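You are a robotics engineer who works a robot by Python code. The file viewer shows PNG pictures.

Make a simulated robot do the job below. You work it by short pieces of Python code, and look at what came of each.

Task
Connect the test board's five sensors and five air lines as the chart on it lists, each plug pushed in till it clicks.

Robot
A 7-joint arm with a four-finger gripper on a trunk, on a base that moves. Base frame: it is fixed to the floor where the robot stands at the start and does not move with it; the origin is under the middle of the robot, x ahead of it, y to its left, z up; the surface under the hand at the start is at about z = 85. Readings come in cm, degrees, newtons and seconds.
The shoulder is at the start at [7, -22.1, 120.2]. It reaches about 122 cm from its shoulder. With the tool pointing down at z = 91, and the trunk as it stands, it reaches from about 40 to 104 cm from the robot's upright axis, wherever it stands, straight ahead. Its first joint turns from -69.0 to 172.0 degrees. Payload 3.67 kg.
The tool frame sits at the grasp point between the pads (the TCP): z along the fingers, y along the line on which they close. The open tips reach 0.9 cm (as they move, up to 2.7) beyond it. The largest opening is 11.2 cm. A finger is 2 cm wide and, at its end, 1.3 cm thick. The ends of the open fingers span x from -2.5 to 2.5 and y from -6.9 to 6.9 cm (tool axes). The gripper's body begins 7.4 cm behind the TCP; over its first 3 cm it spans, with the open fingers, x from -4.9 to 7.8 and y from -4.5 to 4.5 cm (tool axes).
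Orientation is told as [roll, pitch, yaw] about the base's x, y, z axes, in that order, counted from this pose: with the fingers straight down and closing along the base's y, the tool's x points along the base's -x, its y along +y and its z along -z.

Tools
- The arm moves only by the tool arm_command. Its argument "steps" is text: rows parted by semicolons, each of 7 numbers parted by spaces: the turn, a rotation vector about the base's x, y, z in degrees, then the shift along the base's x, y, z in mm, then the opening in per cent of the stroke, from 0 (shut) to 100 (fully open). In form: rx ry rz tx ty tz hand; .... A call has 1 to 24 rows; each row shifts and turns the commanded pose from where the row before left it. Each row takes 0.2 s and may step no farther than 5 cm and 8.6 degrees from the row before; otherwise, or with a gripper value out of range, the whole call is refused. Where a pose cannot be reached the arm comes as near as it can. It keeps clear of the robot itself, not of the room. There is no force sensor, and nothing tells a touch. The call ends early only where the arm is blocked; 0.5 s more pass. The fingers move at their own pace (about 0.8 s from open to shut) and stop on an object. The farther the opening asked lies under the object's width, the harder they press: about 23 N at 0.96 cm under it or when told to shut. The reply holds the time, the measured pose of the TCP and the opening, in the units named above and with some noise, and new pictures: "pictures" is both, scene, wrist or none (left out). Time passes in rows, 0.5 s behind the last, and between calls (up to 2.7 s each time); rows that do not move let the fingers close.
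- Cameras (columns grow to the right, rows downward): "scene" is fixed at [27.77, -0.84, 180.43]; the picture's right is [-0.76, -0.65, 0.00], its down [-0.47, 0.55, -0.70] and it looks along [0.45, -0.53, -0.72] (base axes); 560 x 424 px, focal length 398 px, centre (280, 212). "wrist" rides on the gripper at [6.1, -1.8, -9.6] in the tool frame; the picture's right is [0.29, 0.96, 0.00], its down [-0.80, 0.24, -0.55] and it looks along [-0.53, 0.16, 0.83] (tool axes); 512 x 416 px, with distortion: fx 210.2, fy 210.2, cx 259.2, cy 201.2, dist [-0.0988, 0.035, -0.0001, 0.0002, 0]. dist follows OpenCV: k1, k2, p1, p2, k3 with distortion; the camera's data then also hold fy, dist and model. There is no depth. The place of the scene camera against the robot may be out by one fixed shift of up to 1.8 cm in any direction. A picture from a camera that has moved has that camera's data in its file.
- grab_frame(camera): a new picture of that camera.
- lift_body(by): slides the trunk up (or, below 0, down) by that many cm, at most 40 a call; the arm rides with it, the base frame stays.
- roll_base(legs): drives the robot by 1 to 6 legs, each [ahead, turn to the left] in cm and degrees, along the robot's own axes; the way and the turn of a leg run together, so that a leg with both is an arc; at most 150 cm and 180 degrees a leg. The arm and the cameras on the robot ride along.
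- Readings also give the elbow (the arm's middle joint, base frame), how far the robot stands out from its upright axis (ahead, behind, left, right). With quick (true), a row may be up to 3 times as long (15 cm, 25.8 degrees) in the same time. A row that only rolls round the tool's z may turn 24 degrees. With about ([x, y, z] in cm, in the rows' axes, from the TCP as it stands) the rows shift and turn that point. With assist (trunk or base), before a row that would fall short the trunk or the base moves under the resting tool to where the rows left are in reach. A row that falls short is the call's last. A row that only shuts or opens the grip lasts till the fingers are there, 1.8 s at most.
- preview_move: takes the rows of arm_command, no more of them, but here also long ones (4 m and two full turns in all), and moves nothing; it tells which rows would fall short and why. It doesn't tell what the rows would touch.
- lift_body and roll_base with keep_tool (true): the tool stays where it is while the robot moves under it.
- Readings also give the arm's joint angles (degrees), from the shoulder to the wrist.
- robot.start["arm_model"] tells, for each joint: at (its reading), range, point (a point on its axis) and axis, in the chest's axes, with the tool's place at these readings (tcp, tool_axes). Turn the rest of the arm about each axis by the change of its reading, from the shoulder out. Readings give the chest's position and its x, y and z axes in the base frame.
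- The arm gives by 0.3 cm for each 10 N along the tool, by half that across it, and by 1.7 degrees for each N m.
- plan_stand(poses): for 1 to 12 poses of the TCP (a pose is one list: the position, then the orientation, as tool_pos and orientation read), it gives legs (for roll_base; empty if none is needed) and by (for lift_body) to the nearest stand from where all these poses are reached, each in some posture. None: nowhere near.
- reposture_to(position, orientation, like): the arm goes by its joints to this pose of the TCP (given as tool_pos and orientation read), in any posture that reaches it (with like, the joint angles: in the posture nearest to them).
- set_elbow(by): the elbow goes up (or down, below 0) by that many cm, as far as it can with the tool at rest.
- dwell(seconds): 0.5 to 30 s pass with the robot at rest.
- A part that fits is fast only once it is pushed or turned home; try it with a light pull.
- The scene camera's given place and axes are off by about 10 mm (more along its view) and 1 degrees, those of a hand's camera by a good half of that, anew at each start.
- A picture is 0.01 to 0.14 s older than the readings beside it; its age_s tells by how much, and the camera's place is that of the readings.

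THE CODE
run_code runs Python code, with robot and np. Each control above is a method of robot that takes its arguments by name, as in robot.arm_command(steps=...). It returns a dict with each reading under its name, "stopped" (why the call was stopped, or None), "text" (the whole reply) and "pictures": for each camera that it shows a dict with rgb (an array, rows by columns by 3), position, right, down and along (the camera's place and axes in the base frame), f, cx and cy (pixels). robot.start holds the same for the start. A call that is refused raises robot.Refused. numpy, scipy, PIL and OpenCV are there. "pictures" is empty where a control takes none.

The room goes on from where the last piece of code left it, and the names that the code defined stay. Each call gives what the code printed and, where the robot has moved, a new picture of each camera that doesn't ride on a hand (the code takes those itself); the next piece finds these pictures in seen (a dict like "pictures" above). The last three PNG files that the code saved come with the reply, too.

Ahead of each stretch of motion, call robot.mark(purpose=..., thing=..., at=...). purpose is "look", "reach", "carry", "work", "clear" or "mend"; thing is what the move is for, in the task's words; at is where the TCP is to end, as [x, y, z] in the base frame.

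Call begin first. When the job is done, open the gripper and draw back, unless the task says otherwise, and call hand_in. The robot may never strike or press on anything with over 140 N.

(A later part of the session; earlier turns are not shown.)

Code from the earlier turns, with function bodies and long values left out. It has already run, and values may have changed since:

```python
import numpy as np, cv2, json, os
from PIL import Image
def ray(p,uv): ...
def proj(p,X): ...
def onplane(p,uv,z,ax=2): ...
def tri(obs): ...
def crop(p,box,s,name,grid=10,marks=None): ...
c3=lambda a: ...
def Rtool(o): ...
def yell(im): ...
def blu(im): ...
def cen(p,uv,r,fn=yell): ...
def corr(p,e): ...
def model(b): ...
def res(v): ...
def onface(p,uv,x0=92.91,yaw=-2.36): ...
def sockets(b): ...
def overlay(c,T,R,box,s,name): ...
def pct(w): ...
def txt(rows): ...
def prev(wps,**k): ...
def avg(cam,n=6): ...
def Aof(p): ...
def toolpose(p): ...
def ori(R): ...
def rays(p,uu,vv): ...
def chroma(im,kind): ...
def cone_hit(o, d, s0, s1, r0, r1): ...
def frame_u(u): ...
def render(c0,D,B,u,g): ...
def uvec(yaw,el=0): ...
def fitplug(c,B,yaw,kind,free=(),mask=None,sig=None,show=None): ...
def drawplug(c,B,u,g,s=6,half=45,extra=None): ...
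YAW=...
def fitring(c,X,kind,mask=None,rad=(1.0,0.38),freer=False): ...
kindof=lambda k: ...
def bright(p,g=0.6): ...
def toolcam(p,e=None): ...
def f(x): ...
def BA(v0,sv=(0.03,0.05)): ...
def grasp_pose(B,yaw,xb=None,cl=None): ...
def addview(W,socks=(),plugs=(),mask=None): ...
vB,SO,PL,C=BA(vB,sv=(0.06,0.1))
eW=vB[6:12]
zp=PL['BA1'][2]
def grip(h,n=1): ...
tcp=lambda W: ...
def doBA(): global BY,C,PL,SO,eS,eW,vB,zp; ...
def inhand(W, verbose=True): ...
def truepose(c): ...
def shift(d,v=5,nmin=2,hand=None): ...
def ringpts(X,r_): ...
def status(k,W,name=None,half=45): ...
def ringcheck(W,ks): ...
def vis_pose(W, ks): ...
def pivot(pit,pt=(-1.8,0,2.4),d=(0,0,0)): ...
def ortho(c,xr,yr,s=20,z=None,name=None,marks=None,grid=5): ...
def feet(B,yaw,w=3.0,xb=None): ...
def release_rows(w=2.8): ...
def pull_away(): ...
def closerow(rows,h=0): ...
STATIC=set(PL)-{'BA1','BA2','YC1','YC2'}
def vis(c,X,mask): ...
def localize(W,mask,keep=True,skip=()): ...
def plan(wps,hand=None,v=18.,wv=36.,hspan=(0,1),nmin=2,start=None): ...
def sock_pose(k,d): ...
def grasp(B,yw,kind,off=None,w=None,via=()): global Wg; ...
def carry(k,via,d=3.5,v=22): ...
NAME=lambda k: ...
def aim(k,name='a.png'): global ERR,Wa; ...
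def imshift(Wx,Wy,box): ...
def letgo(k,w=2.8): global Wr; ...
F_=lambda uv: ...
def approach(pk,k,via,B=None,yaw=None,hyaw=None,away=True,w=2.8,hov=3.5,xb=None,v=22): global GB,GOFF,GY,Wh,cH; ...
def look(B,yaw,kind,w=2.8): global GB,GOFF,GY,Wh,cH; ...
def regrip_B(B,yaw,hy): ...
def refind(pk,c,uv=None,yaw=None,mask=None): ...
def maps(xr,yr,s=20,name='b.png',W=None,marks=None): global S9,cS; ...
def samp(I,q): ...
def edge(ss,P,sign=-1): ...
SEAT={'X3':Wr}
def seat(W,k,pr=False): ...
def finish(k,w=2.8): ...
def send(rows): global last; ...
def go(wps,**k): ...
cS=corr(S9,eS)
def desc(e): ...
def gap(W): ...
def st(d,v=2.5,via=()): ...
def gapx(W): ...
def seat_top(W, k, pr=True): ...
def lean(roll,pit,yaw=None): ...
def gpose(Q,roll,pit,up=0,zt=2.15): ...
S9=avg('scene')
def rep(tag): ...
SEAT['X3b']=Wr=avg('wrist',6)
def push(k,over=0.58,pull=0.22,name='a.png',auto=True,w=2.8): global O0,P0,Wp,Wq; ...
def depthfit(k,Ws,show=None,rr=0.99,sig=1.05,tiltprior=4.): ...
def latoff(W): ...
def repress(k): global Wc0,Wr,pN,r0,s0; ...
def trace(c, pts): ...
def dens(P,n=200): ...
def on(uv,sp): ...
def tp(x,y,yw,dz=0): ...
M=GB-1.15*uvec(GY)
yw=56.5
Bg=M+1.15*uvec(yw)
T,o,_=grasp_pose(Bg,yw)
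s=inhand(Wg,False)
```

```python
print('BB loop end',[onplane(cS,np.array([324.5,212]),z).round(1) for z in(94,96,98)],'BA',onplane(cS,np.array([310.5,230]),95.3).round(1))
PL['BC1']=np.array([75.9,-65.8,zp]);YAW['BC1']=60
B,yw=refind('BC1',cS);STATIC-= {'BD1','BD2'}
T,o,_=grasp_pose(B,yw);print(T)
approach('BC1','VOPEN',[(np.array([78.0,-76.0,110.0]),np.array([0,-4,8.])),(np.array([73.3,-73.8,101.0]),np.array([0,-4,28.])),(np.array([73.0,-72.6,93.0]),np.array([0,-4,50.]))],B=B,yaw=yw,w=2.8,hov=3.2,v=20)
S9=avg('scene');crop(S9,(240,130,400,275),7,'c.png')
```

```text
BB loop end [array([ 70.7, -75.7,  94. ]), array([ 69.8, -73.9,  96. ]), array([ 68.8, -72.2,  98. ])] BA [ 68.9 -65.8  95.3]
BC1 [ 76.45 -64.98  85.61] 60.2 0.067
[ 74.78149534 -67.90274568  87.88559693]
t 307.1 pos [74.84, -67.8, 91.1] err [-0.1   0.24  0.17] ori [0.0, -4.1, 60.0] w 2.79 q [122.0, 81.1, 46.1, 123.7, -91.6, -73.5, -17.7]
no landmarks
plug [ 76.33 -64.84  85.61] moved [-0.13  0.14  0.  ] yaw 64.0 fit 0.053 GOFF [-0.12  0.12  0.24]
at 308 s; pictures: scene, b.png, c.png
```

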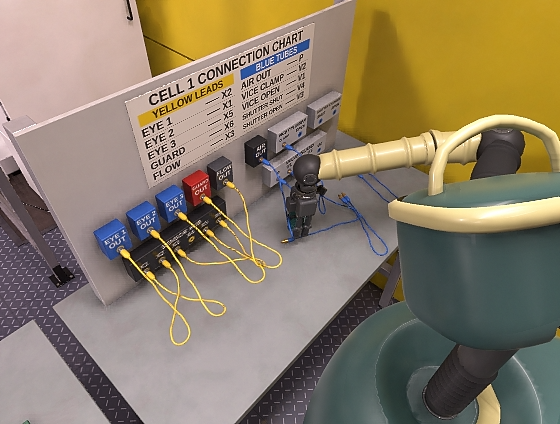

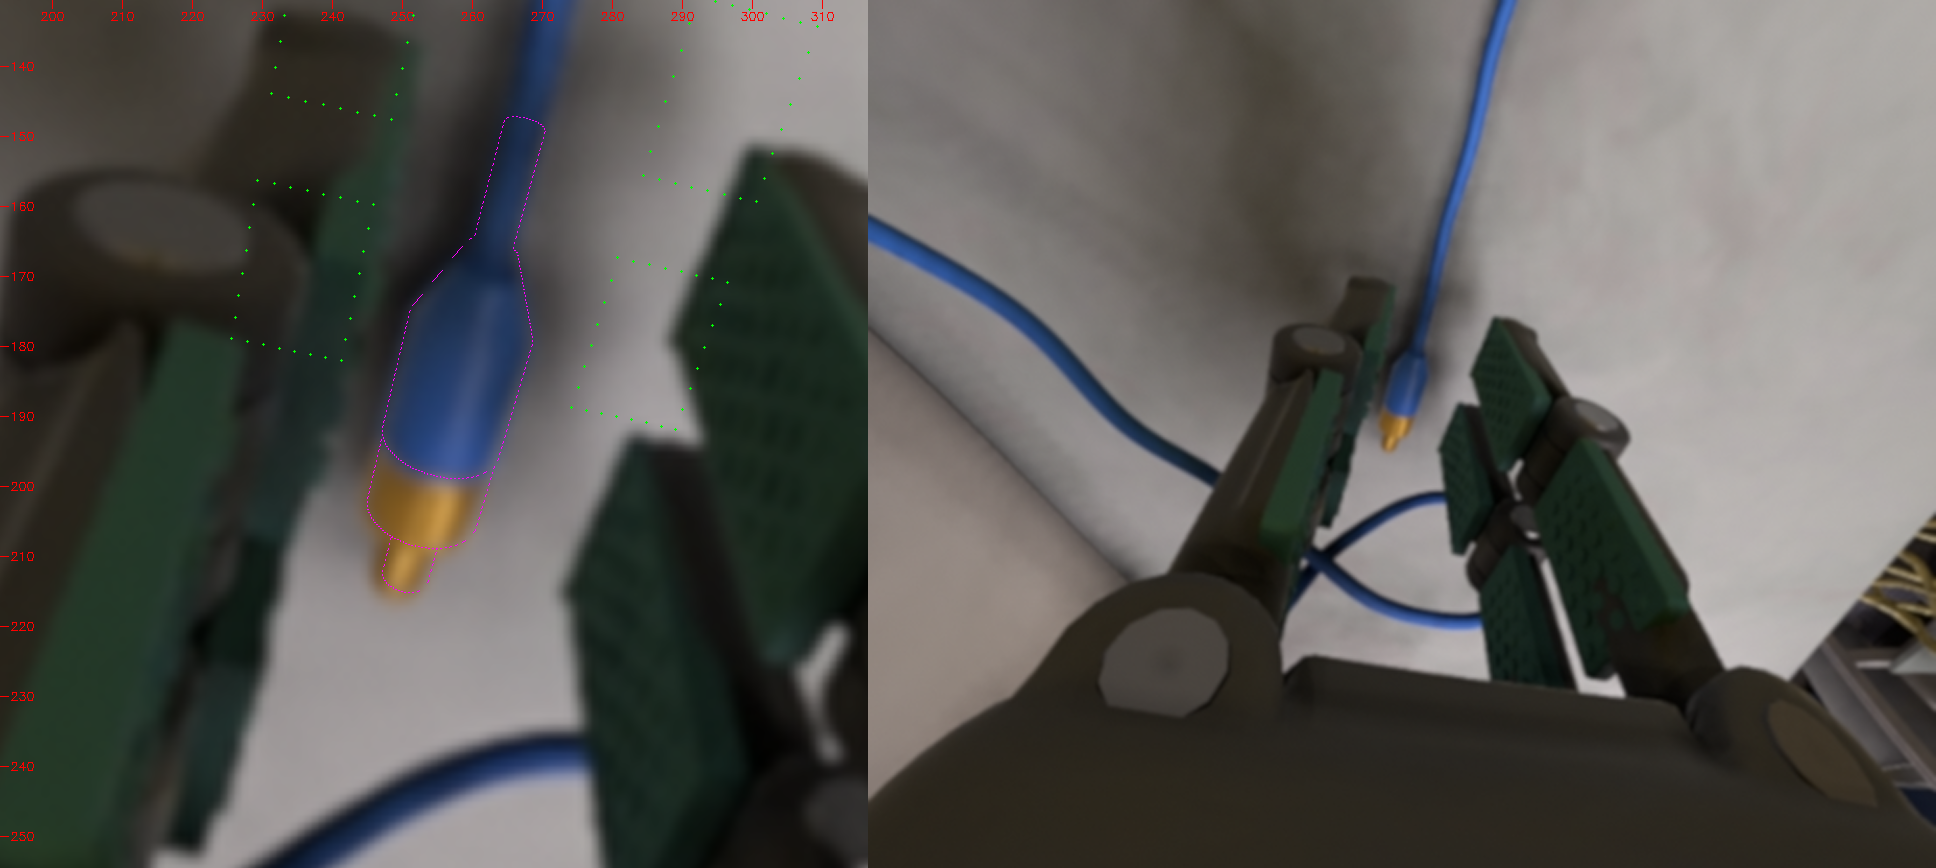

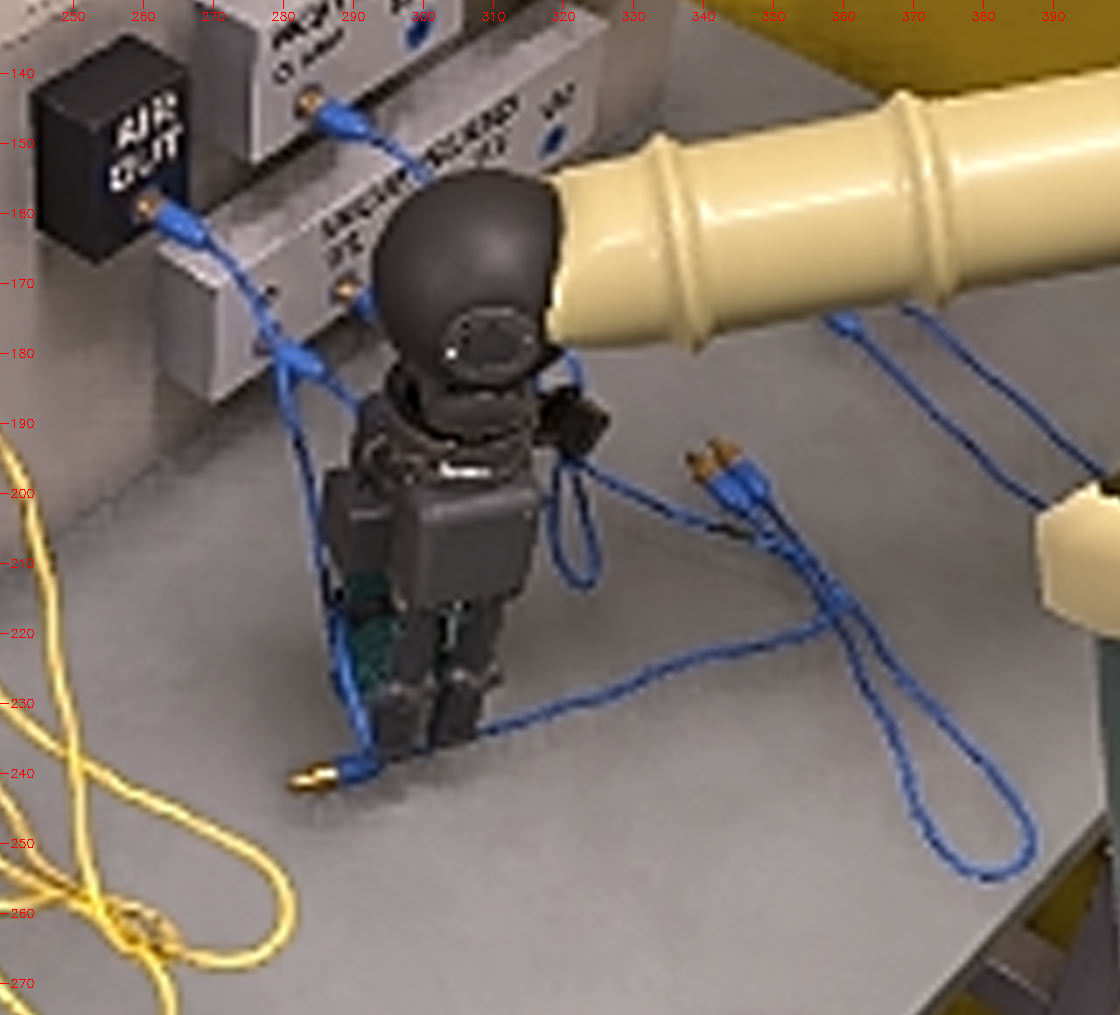

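```python
M=GB-1.15*uvec(GY);yw=62.3;grasp(M+1.15*uvec(yw),yw,'B',off=GOFF)
carry('VOPEN',[(np.array([71.5,-70.3,90.6]),np.array([0,-4,53.])),(np.array([66.8,-71.6,94.0]),np.array([0,-4,39.])),(np.array([66.8,-74.0,103.0]),np.array([0,-4,26.])),(np.array([73.5,-83.0,109.0]),np.array([0,-4,6.]))],v=22)
aim('VOPEN','c.png')
maps((48,95),(-105,-58),s=17)
```

```text
t 309.9 pos [74.85, -67.81, 87.8] err [-0.06  0.14  0.15] ori [0.0, -4.1, 62.1] w 1.41 q [119.8, 80.0, 44.1, 122.9, -93.4, -69.8, -19.5]
edge shift along axis -0.006 step 0.85
t 313.2 pos [82.92, -88.47, 108.59] err [-0.14  0.14  0.05] ori [-0.2, -4.1, -2.2] w 1.41 q [132.1, 83.5, 55.8, 100.3, -86.1, -93.0, 19.4]
marks ['SHUT', 'V3', 'V4', 'VOPEN'] rms 0.53 fix [-0.02  0.29 -0.07] true-CMD [-0.1   0.27  0.11] [-0.18 -0.07  0.02]
edge shift along axis -0.012 step 0.44
ring fit [-0.   -0.01  0.01] 3.6 socket - tip [ 3.46 -0.14  0.05]
at 313 s; pictures: scene, c.png, b.png
```

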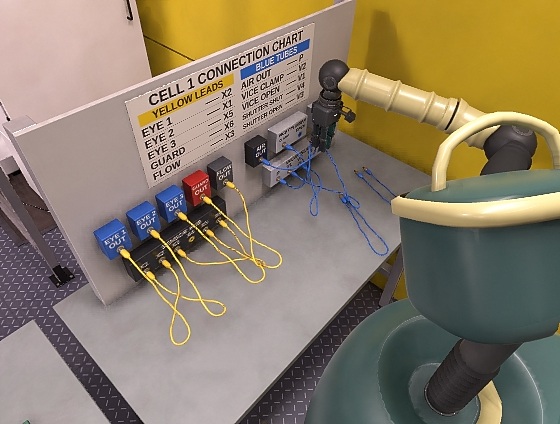

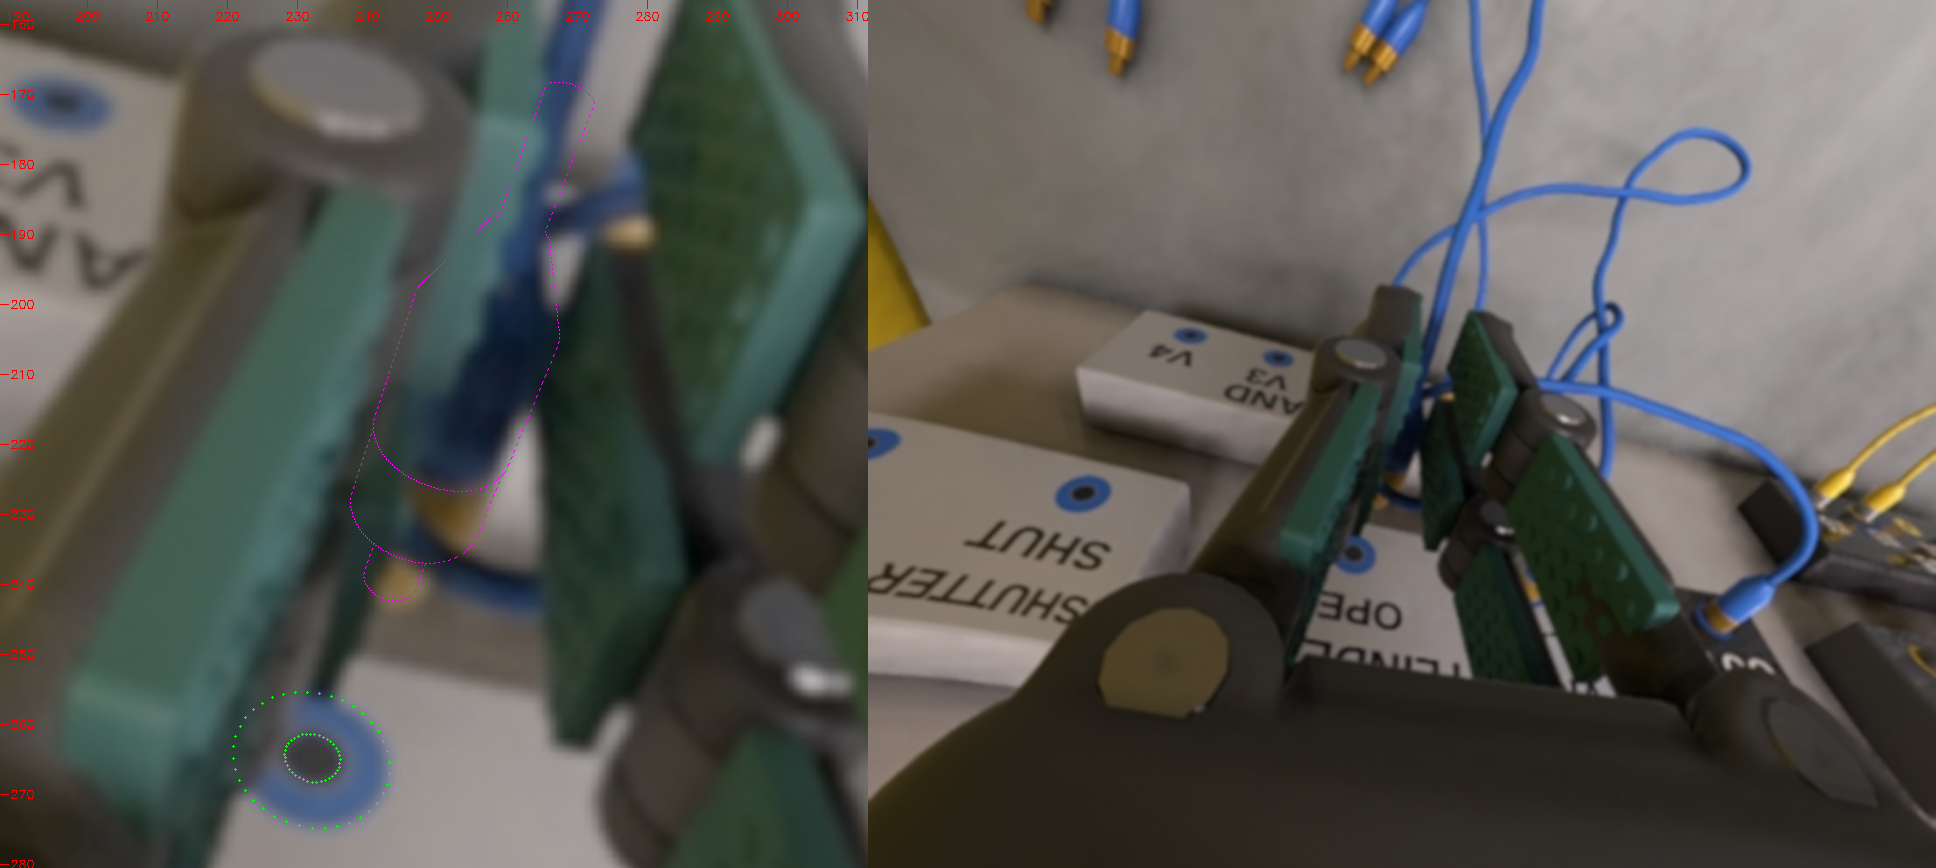

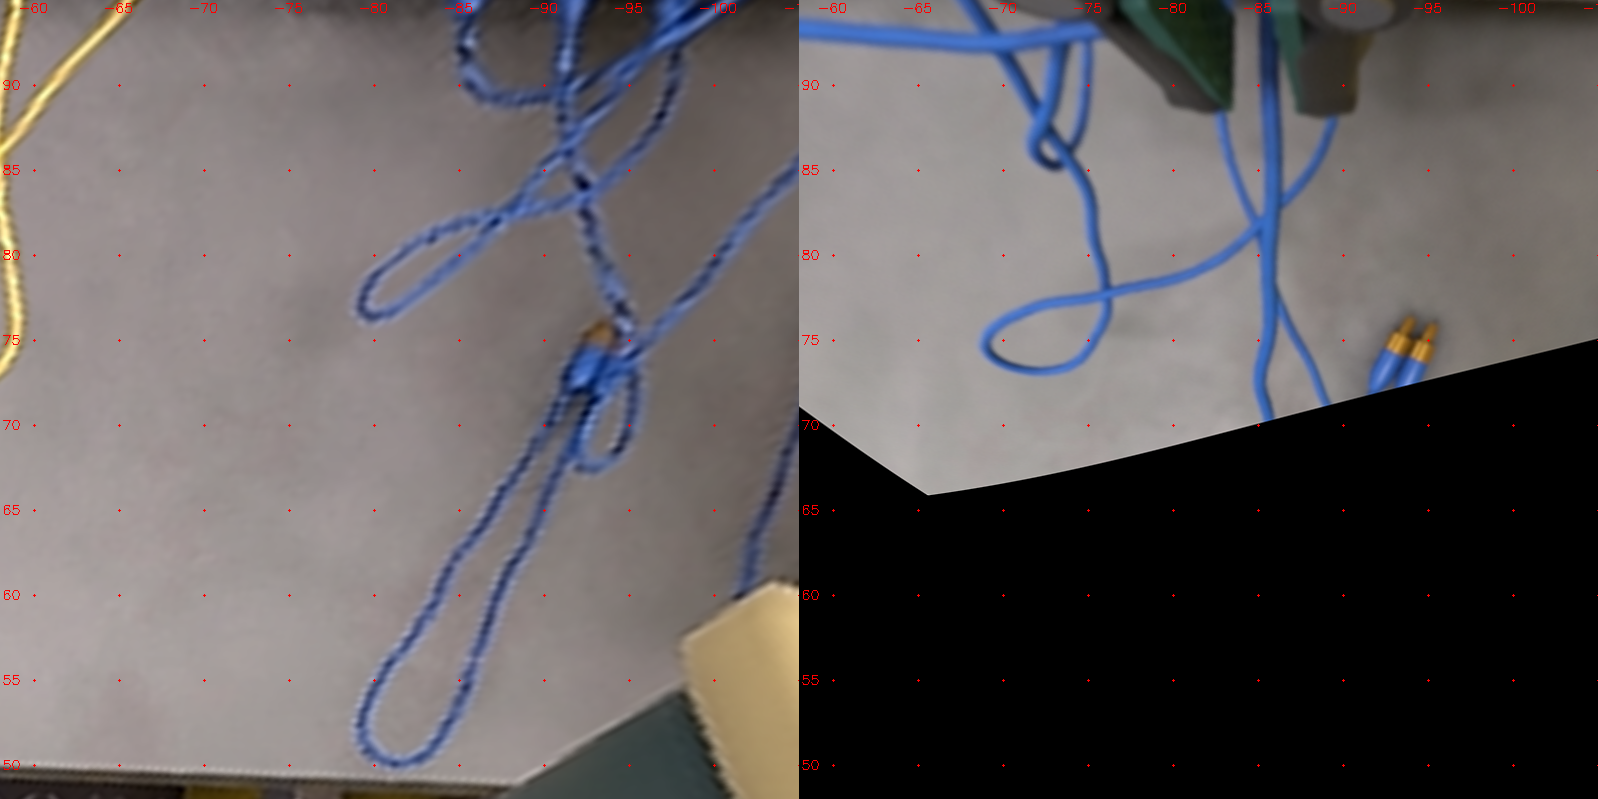

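```python
crop(S9,(240,100,380,230),9,'a.png')
W=avg('wrist',10);crop(bright(W,0.55),(200,140,500,330),5,'b.png')
```

```text
at 313 s; pictures: a.png, b.png
```

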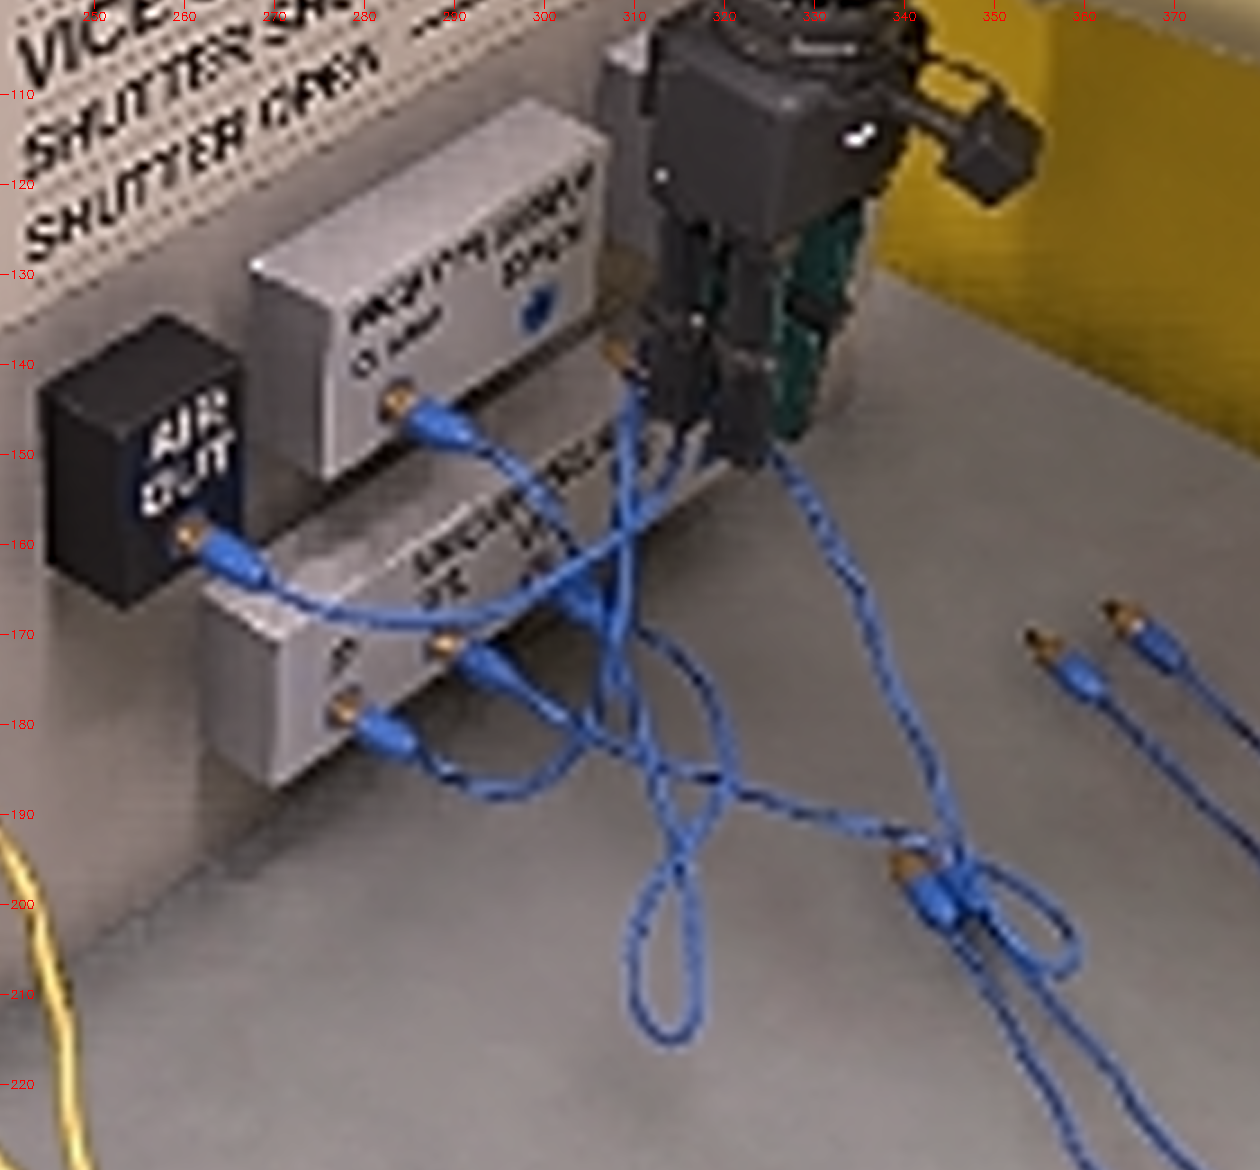

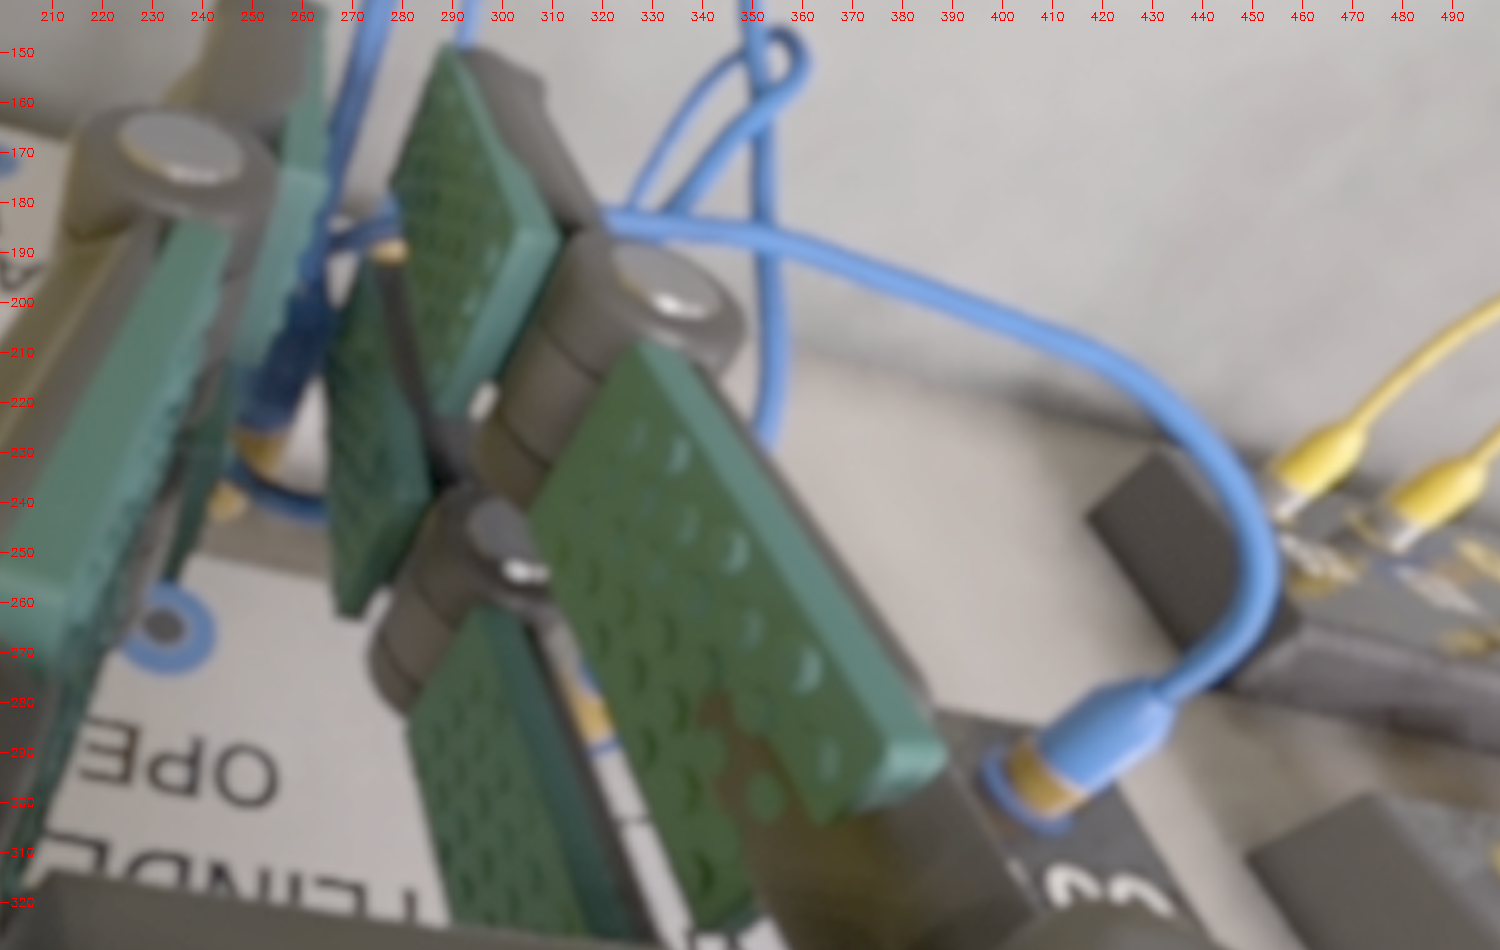

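```python
cv_=corr(W,eW);T,R=truepose(cv_)
sAIR=np.array([[270,164],[278,168],[287,169],[296,167],[303,162],[310,157],[314,152],[317,146],[319,141]],float)
sPp=np.array([[286,184],[292,188],[299,188],[304,183],[307,175],[309,163],[309,150],[310,142],[311,139]],float)
def on(uv,sp):
    d=rays(cv_,np.array([uv[0]],float),np.array([uv[1]],float))[0];ts=np.linspace(8,40,600);P=cv_['position']+ts[:,None]*d;q=proj(cS,P);e=np.linalg.norm(q[:,None]-dens(sp)[None],axis=-1).min(1);X=P[e.argmin()];return X.round(1),(R.T@(X-T)).round(1),e.min().round(1)
for uv in[(440,228),(400,202),(360,187),(323,183),(278,183),(267,187)]: print('AIR',uv,on(uv,sAIR))
for uv in[(326,180),(347,149),(358,152),(335,180),(264,241),(252,238)]: print('P',uv,on(uv,sPp))
m=[proj(cS,[T+R@np.array(p)])[0] for p in[(-2.5,2,2.68),(-0.5,2,2.68),(0.5,2,2.68),(2.5,2,2.68),(-5.4,0,2.65),(-4.3,0,2.58)]]
crop(S9,(295,125,335,175),22,'a.png',marks=np.array(m),grid=5)
```

```text
AIR (440, 228) (array([ 80.1, -82. , 111.6]), array([ 2.9,  6.5, -3.1]), np.float64(0.0))
AIR (400, 202) (array([ 80.9, -81.8, 108.9]), array([ 2.4,  6.7, -0.3]), np.float64(0.0))
AIR (360, 187) (array([ 82.2, -82.1, 105.6]), array([1.2, 6.5, 3. ]), np.float64(0.7))
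AIR (323, 183) (array([ 83.5, -83.9, 104. ]), array([0. , 4.7, 4.8]), np.float64(0.5))
AIR (278, 183) (array([ 87.6, -86. ,  98.6]), array([-3.8,  2.9, 10.5]), np.float64(0.0))
AIR (267, 187) (array([ 84.4, -88.1, 104.8]), array([-1.2,  0.6,  4. ]), np.float64(0.0))
P (326, 180) (array([ 83.6, -83.4, 103.1]), array([-0. ,  5.2,  5.6]), np.float64(0.1))
P (347, 149) (array([ 83.4, -78.6,  94.3]), array([ 1. , 10.1, 14.3]), np.float64(0.0))
P (358, 152) (array([ 81.7, -80.3,  99.9]), array([2.2, 8.3, 8.7]), np.float64(0.0))
P (335, 180) (array([ 87.9, -77.8,  93.9]), array([-3.5, 11.1, 15.1]), np.float64(0.1))
P (264, 241) (array([ 86.7, -87.7, 107.9]), array([-3.6,  1.1,  1.1]), np.float64(1.3))
P (252, 238) (array([ 87.2, -88.4, 107.4]), array([-4.1,  0.4,  1.7]), np.float64(1.6))
at 313 s; pictures: a.png
```

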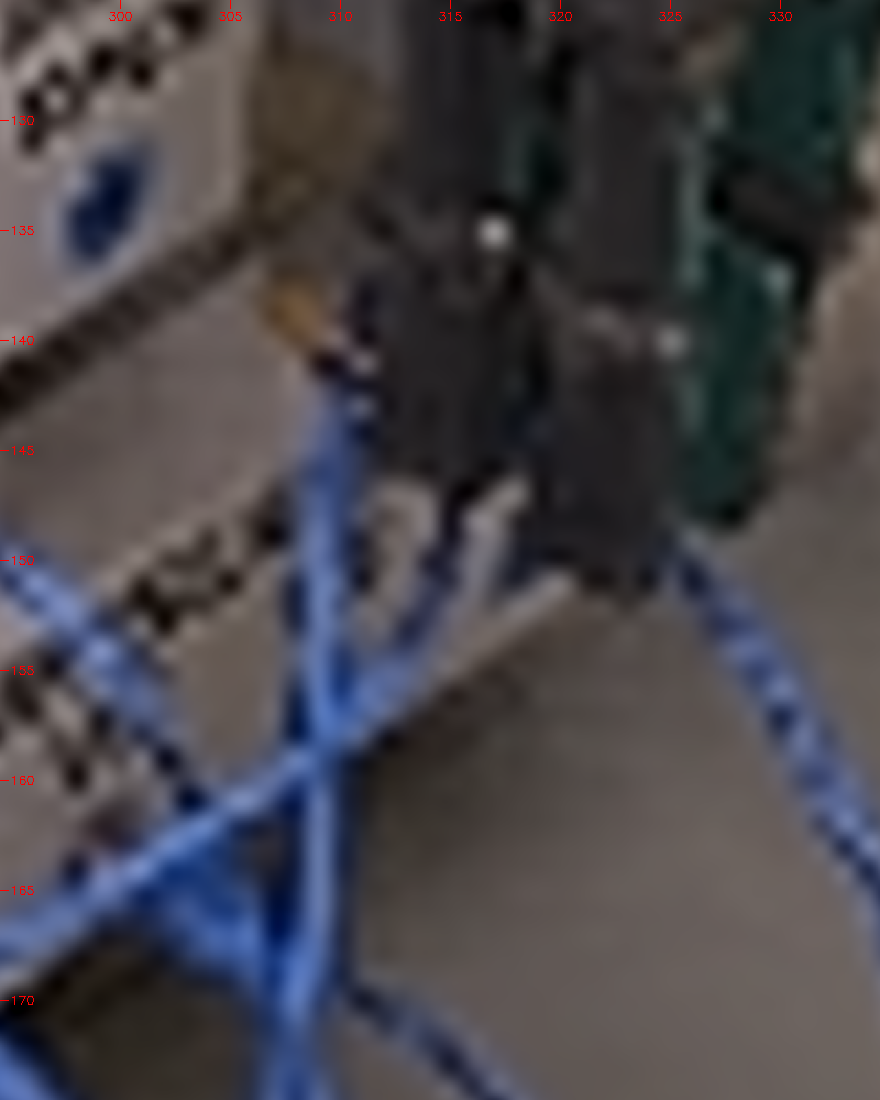

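```python
robot.mark(purpose='mend',thing='AIR OUT tube loop caught on the carried plug',at=[67,-69.5,105.5])
go([(np.array([77.0,-80.5,109.3]),np.array([0,4,3.])),(np.array([70.5,-72.5,107.5]),np.array([0,22,6.])),(np.array([66.8,-69.5,105.5]),np.array([0,34,6.]))],v=18,wv=36)
S9=avg('scene');crop(S9,(240,120,380,260),8,'a.png')
W=avg('wrist',6);Image.fromarray(cv2.resize(bright(W,0.7),None,fx=2.5,fy=2.5,interpolation=cv2.INTER_CUBIC)).save('b.png')
```

```text
t 315.9 pos [66.71, -69.17, 105.52] err [-0.09  0.33  0.02] ori [0.0, 33.6, 5.9] w 1.41 q [128.6, 75.4, 50.8, 118.8, -62.5, -111.6, 38.4]
at 317 s; pictures: scene, a.png, b.png
```

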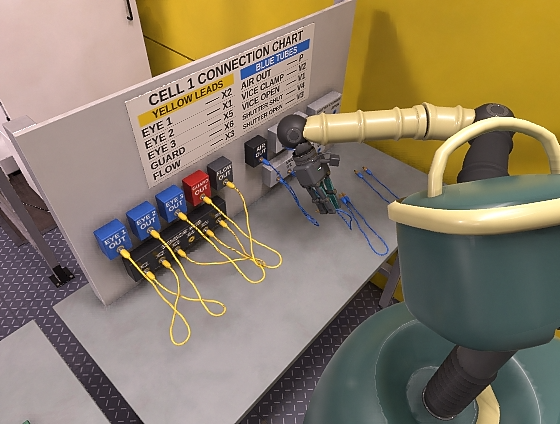

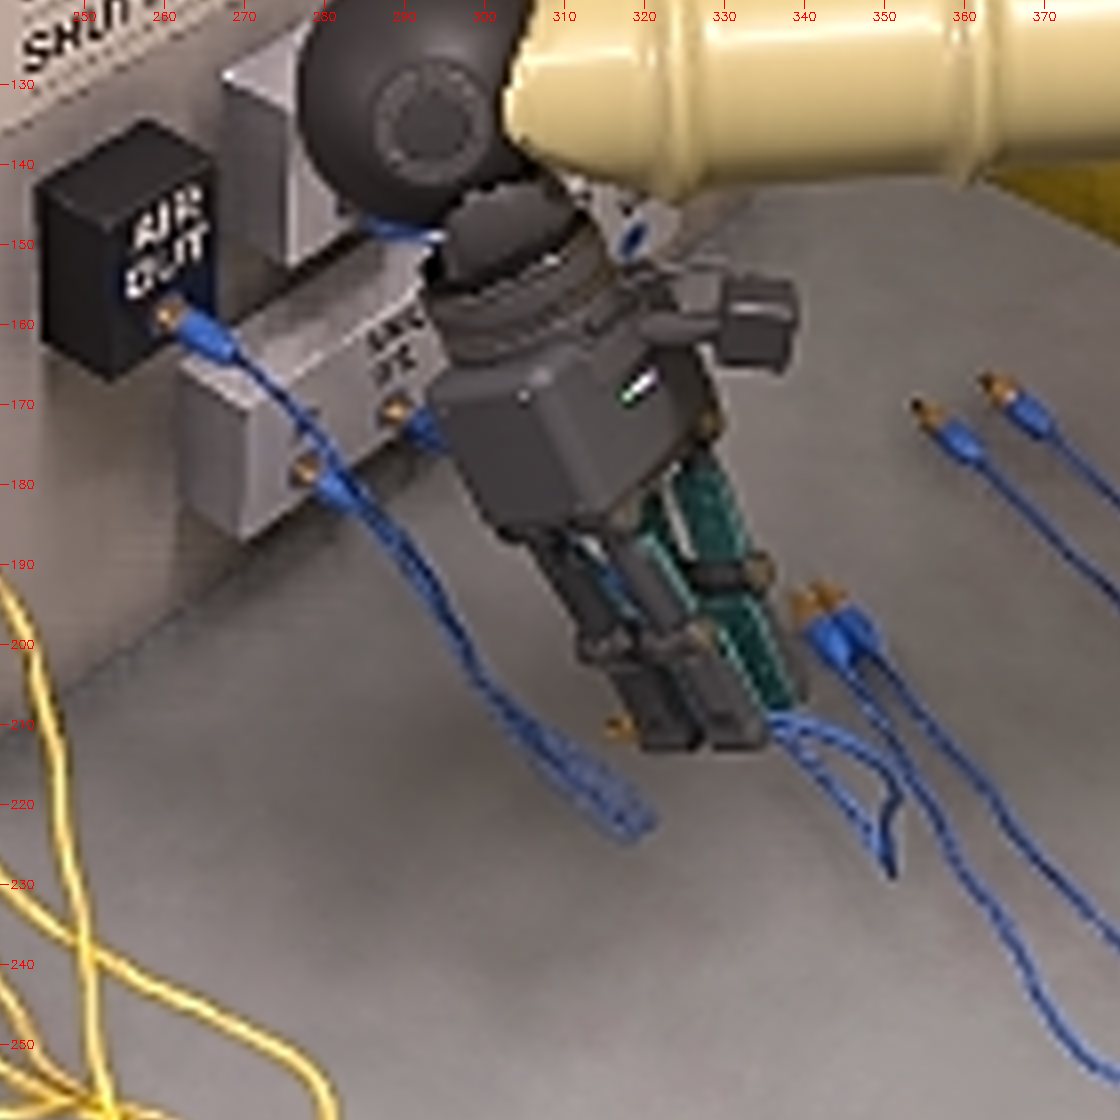

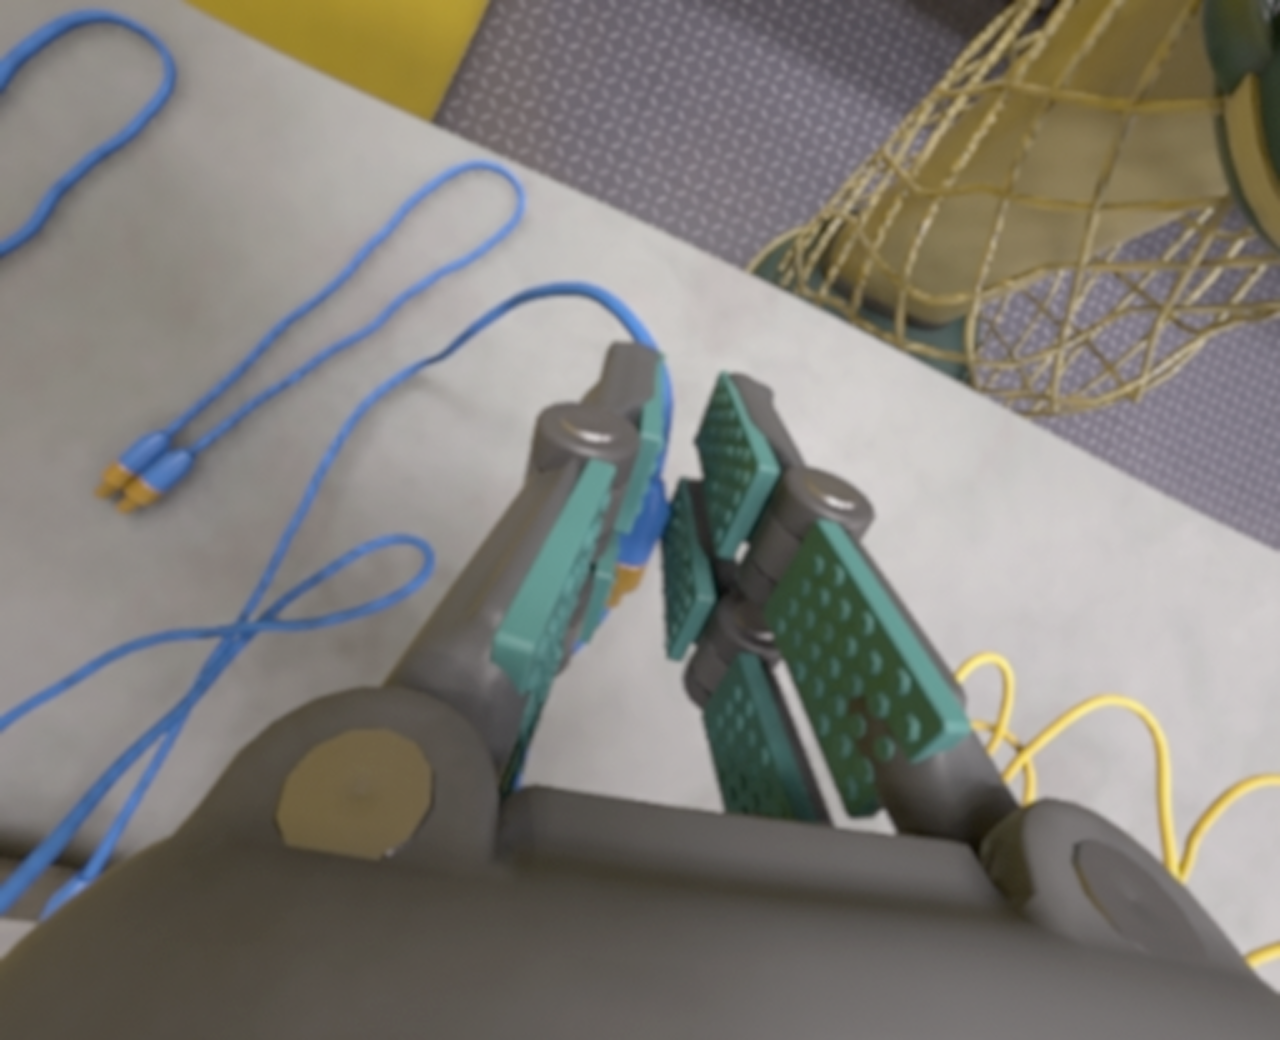

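```python
WBD=W
carry('VOPEN',[(np.array([68.0,-75.0,108.8]),np.array([0,21,4.])),(np.array([74.5,-85.0,110.0]),np.array([0,2,0.]))],v=22)
finish('VOPEN')
maps((48,95),(-115,-58),s=14)
```

```text
t 319.3 pos [82.88, -88.16, 108.9] err [-0.18  0.45  0.36] ori [0.1, -4.0, -2.3] w 1.41 q [135.6, 83.0, 52.4, 100.4, -85.3, -92.9, 19.8]
marks ['SHUT', 'V3', 'V4'] rms 0.4 fix [ 0.07  0.09 -0.05] true-CMD [-0.1   0.4   0.33] [ 0.11 -0.02 -0.1 ]
edge shift along axis -0.022 step 0.81
ring fit [-0.   -0.03 -0.01] 3.6 socket - tip [ 3.47 -0.29 -0.18]
t 321.4 pos [87.7, -88.68, 108.6] err [-0.47  0.41  0.24] ori [-0.1, -3.9, -2.1] w 1.41 q [131.5, 77.2, 52.3, 92.9, -82.7, -89.0, 16.7]
pin depth 1.25 lag [0.29 0.05 0.12] slid -0.12 gap 15.14
t 322.2 pos [87.7, -88.7, 108.6] err [0.16 0.37 0.24] ori [0.1, -3.9, -1.9] w 1.41 q [131.9, 77.6, 52.3, 93.2, -82.6, -89.2, 16.5]
under pull: hand moved [ 0.   -0.02  0.  ] plug slid -0.01 face moved px [ 0.19 -0.11] gap 15.2
t 323.3 pos [87.64, -88.95, 108.63] err [0.1  0.12 0.27] ori [0.1, -3.7, -2.2] w 2.78 q [131.8, 77.4, 52.2, 93.1, -82.6, -89.3, 16.8]
spring back [-0.05 -0.25  0.03]
on release face moved px [2.66 2.07]
HOLDS
VOPEN body edge from face 1.14 [1.12 1.13 1.15 1.15 1.14] ring inner edge 0.62 view slope 1.02
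at 323 s; pictures: scene, c.png, a.png, b.png
```

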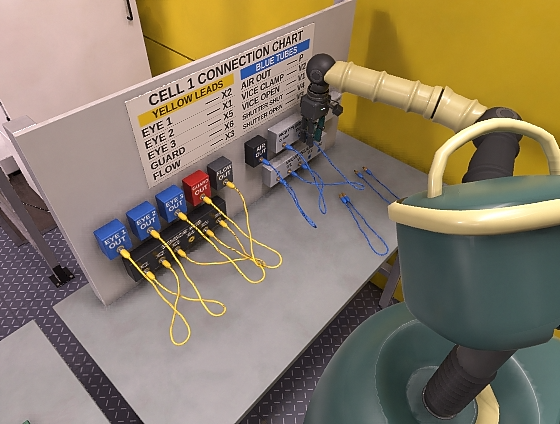

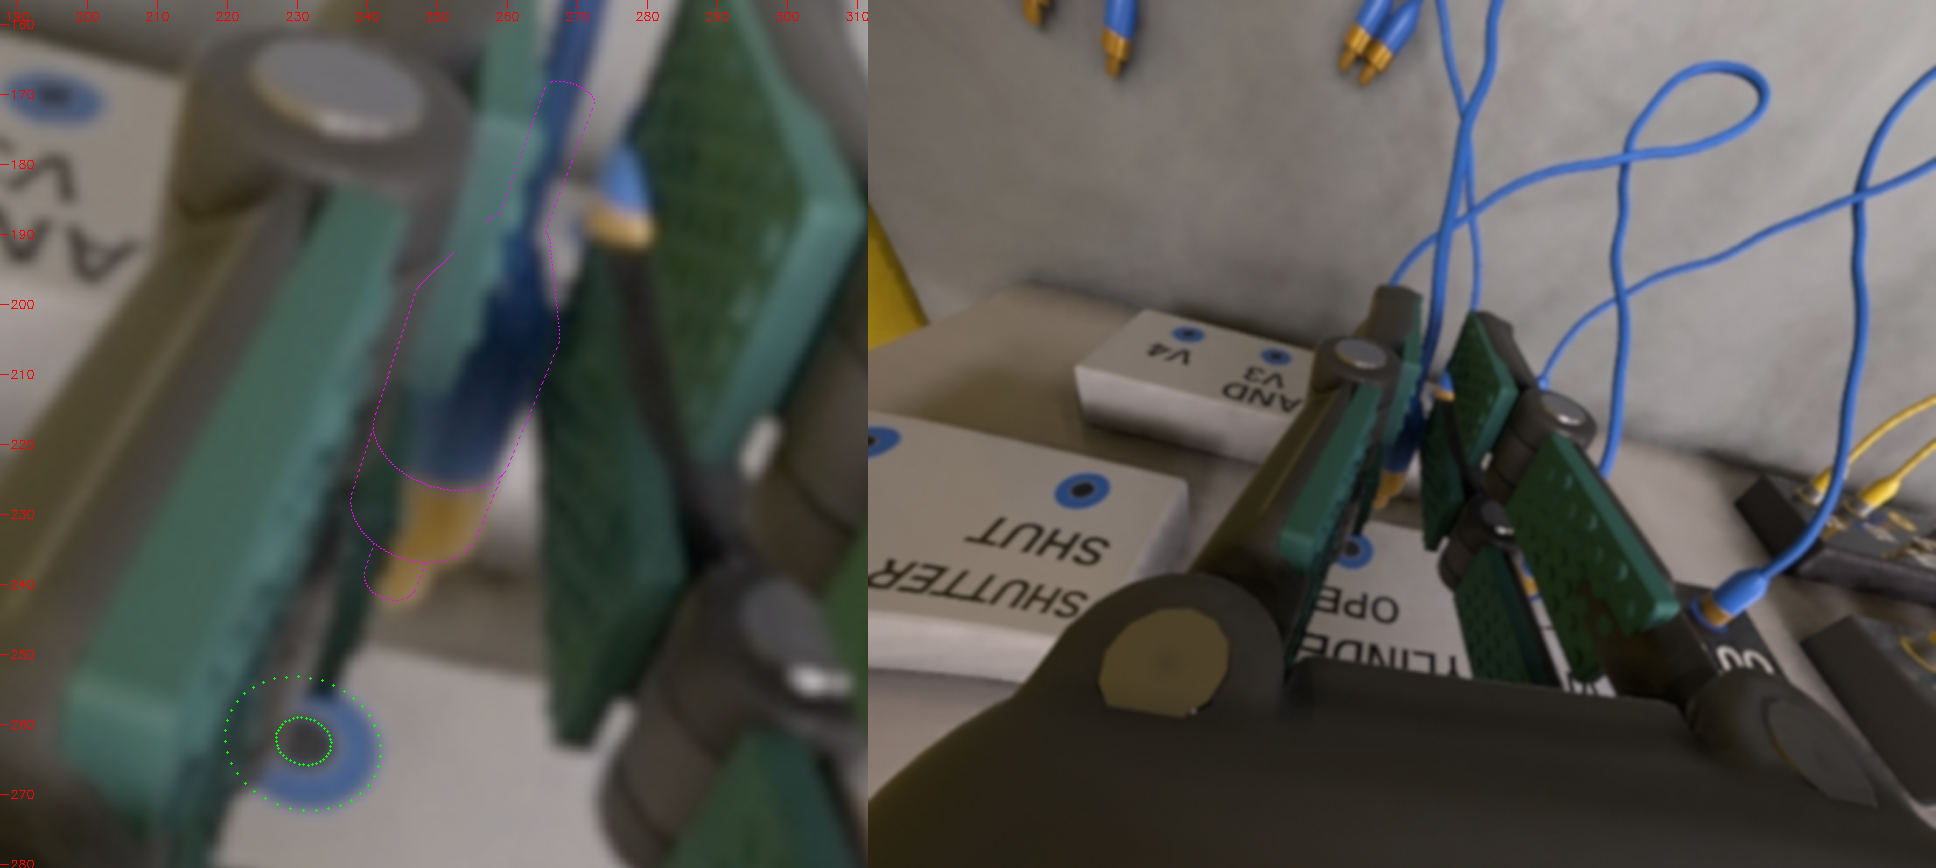

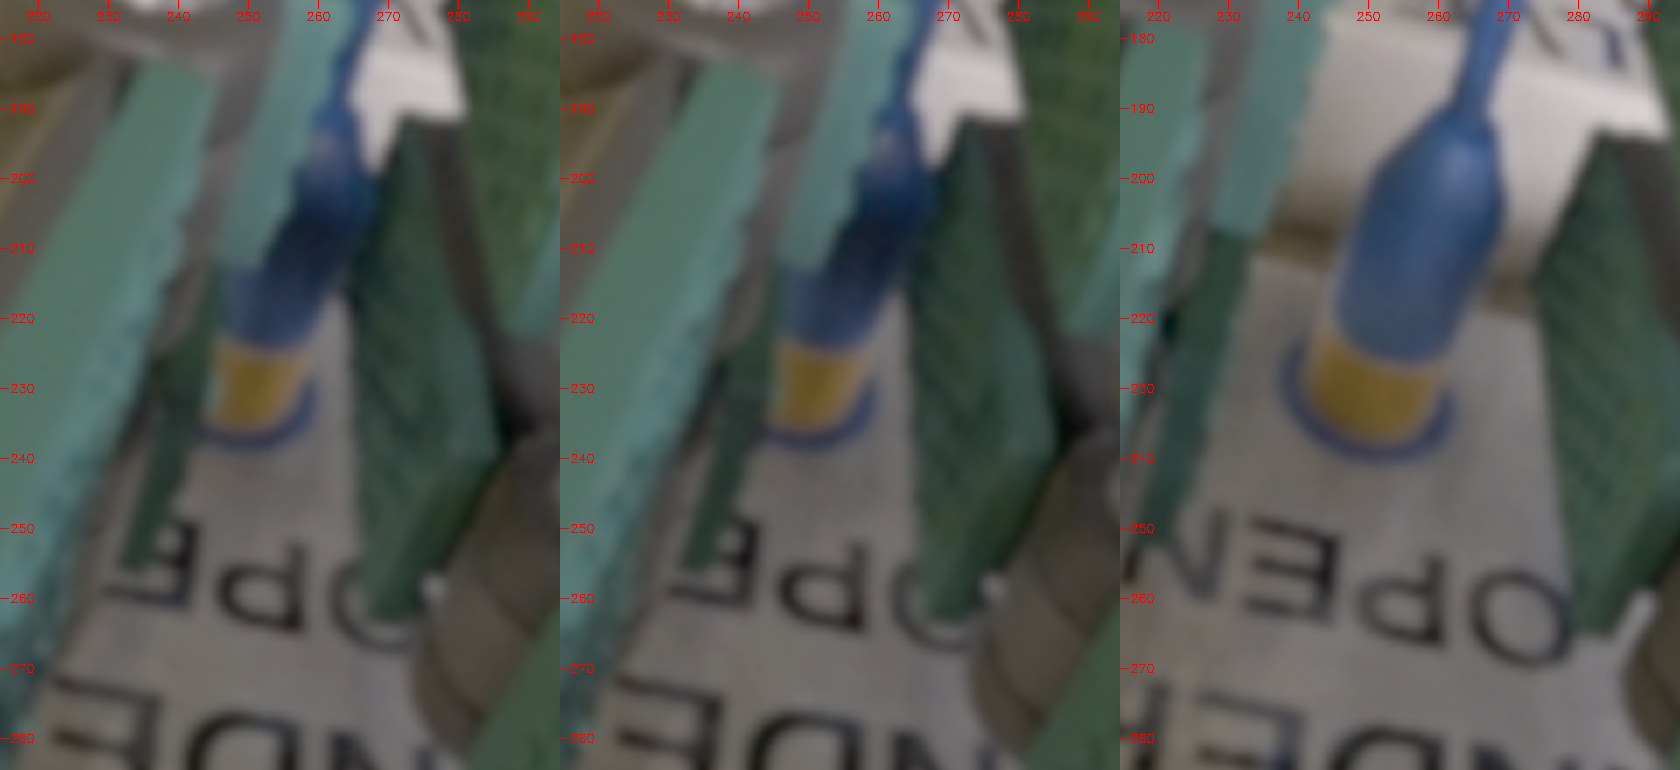

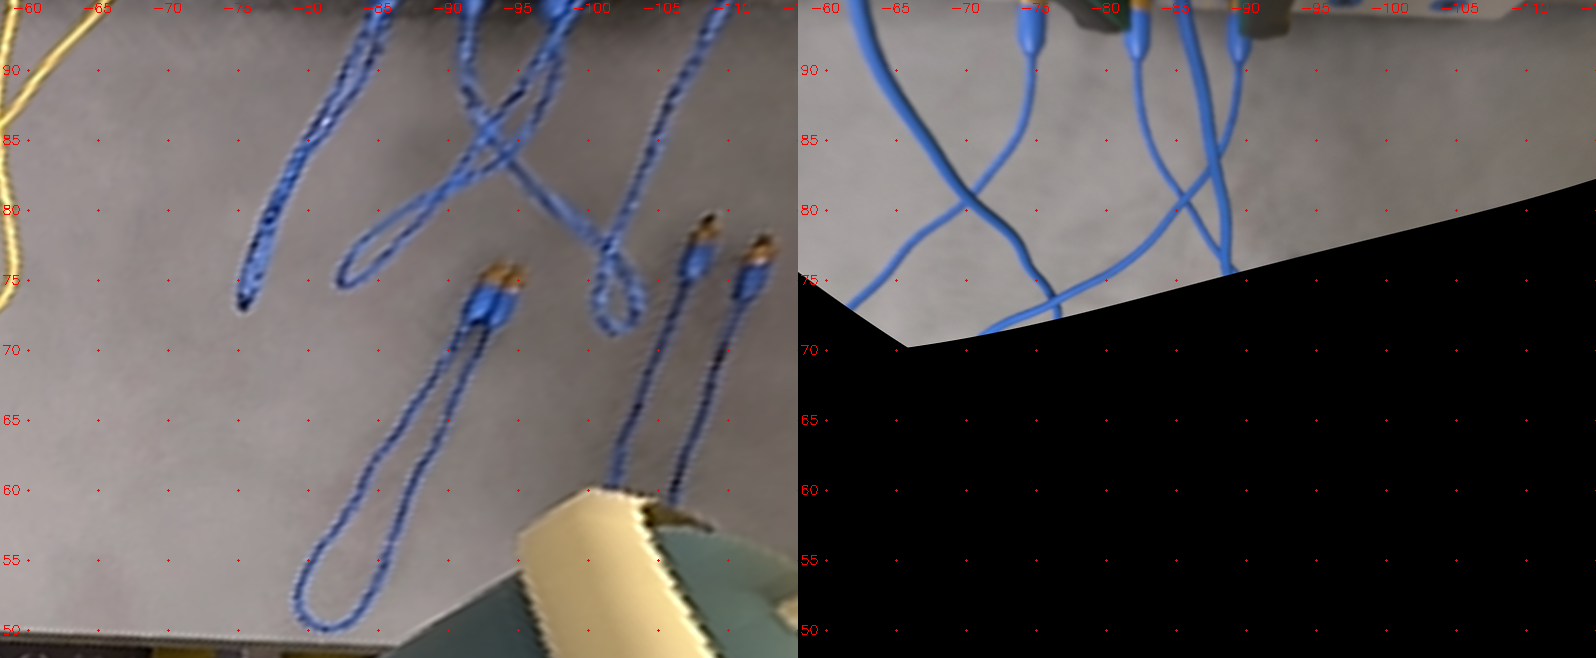

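```python
cb=corr(WBD,eW);cb=dict(cb);cb['rgb']=bright(WBD,0.9)
ca=corr(Wa,eW);ca=dict(ca);ca['rgb']=bright(Wa,0.8)
Image.fromarray(np.hstack([ortho(cb,(48,80),(-102,-76),s=30,z=zp-0.3,grid=2),ortho(cS,(48,80),(-106,-76),s=30,z=zp-0.3,grid=2)])).save('a.png')
crop(S9,(280,125,400,260),8,'b.png')
print('BC loop tip',[onplane(cS,np.array([361.5,189]),z).round(1) for z in(93,95,97)])
```

```text
BC loop tip [array([ 68.2, -93.6,  93. ]), array([ 67.3, -91.5,  95. ]), array([ 66.4, -89.3,  97. ])]
at 323 s; pictures: a.png, b.png
```

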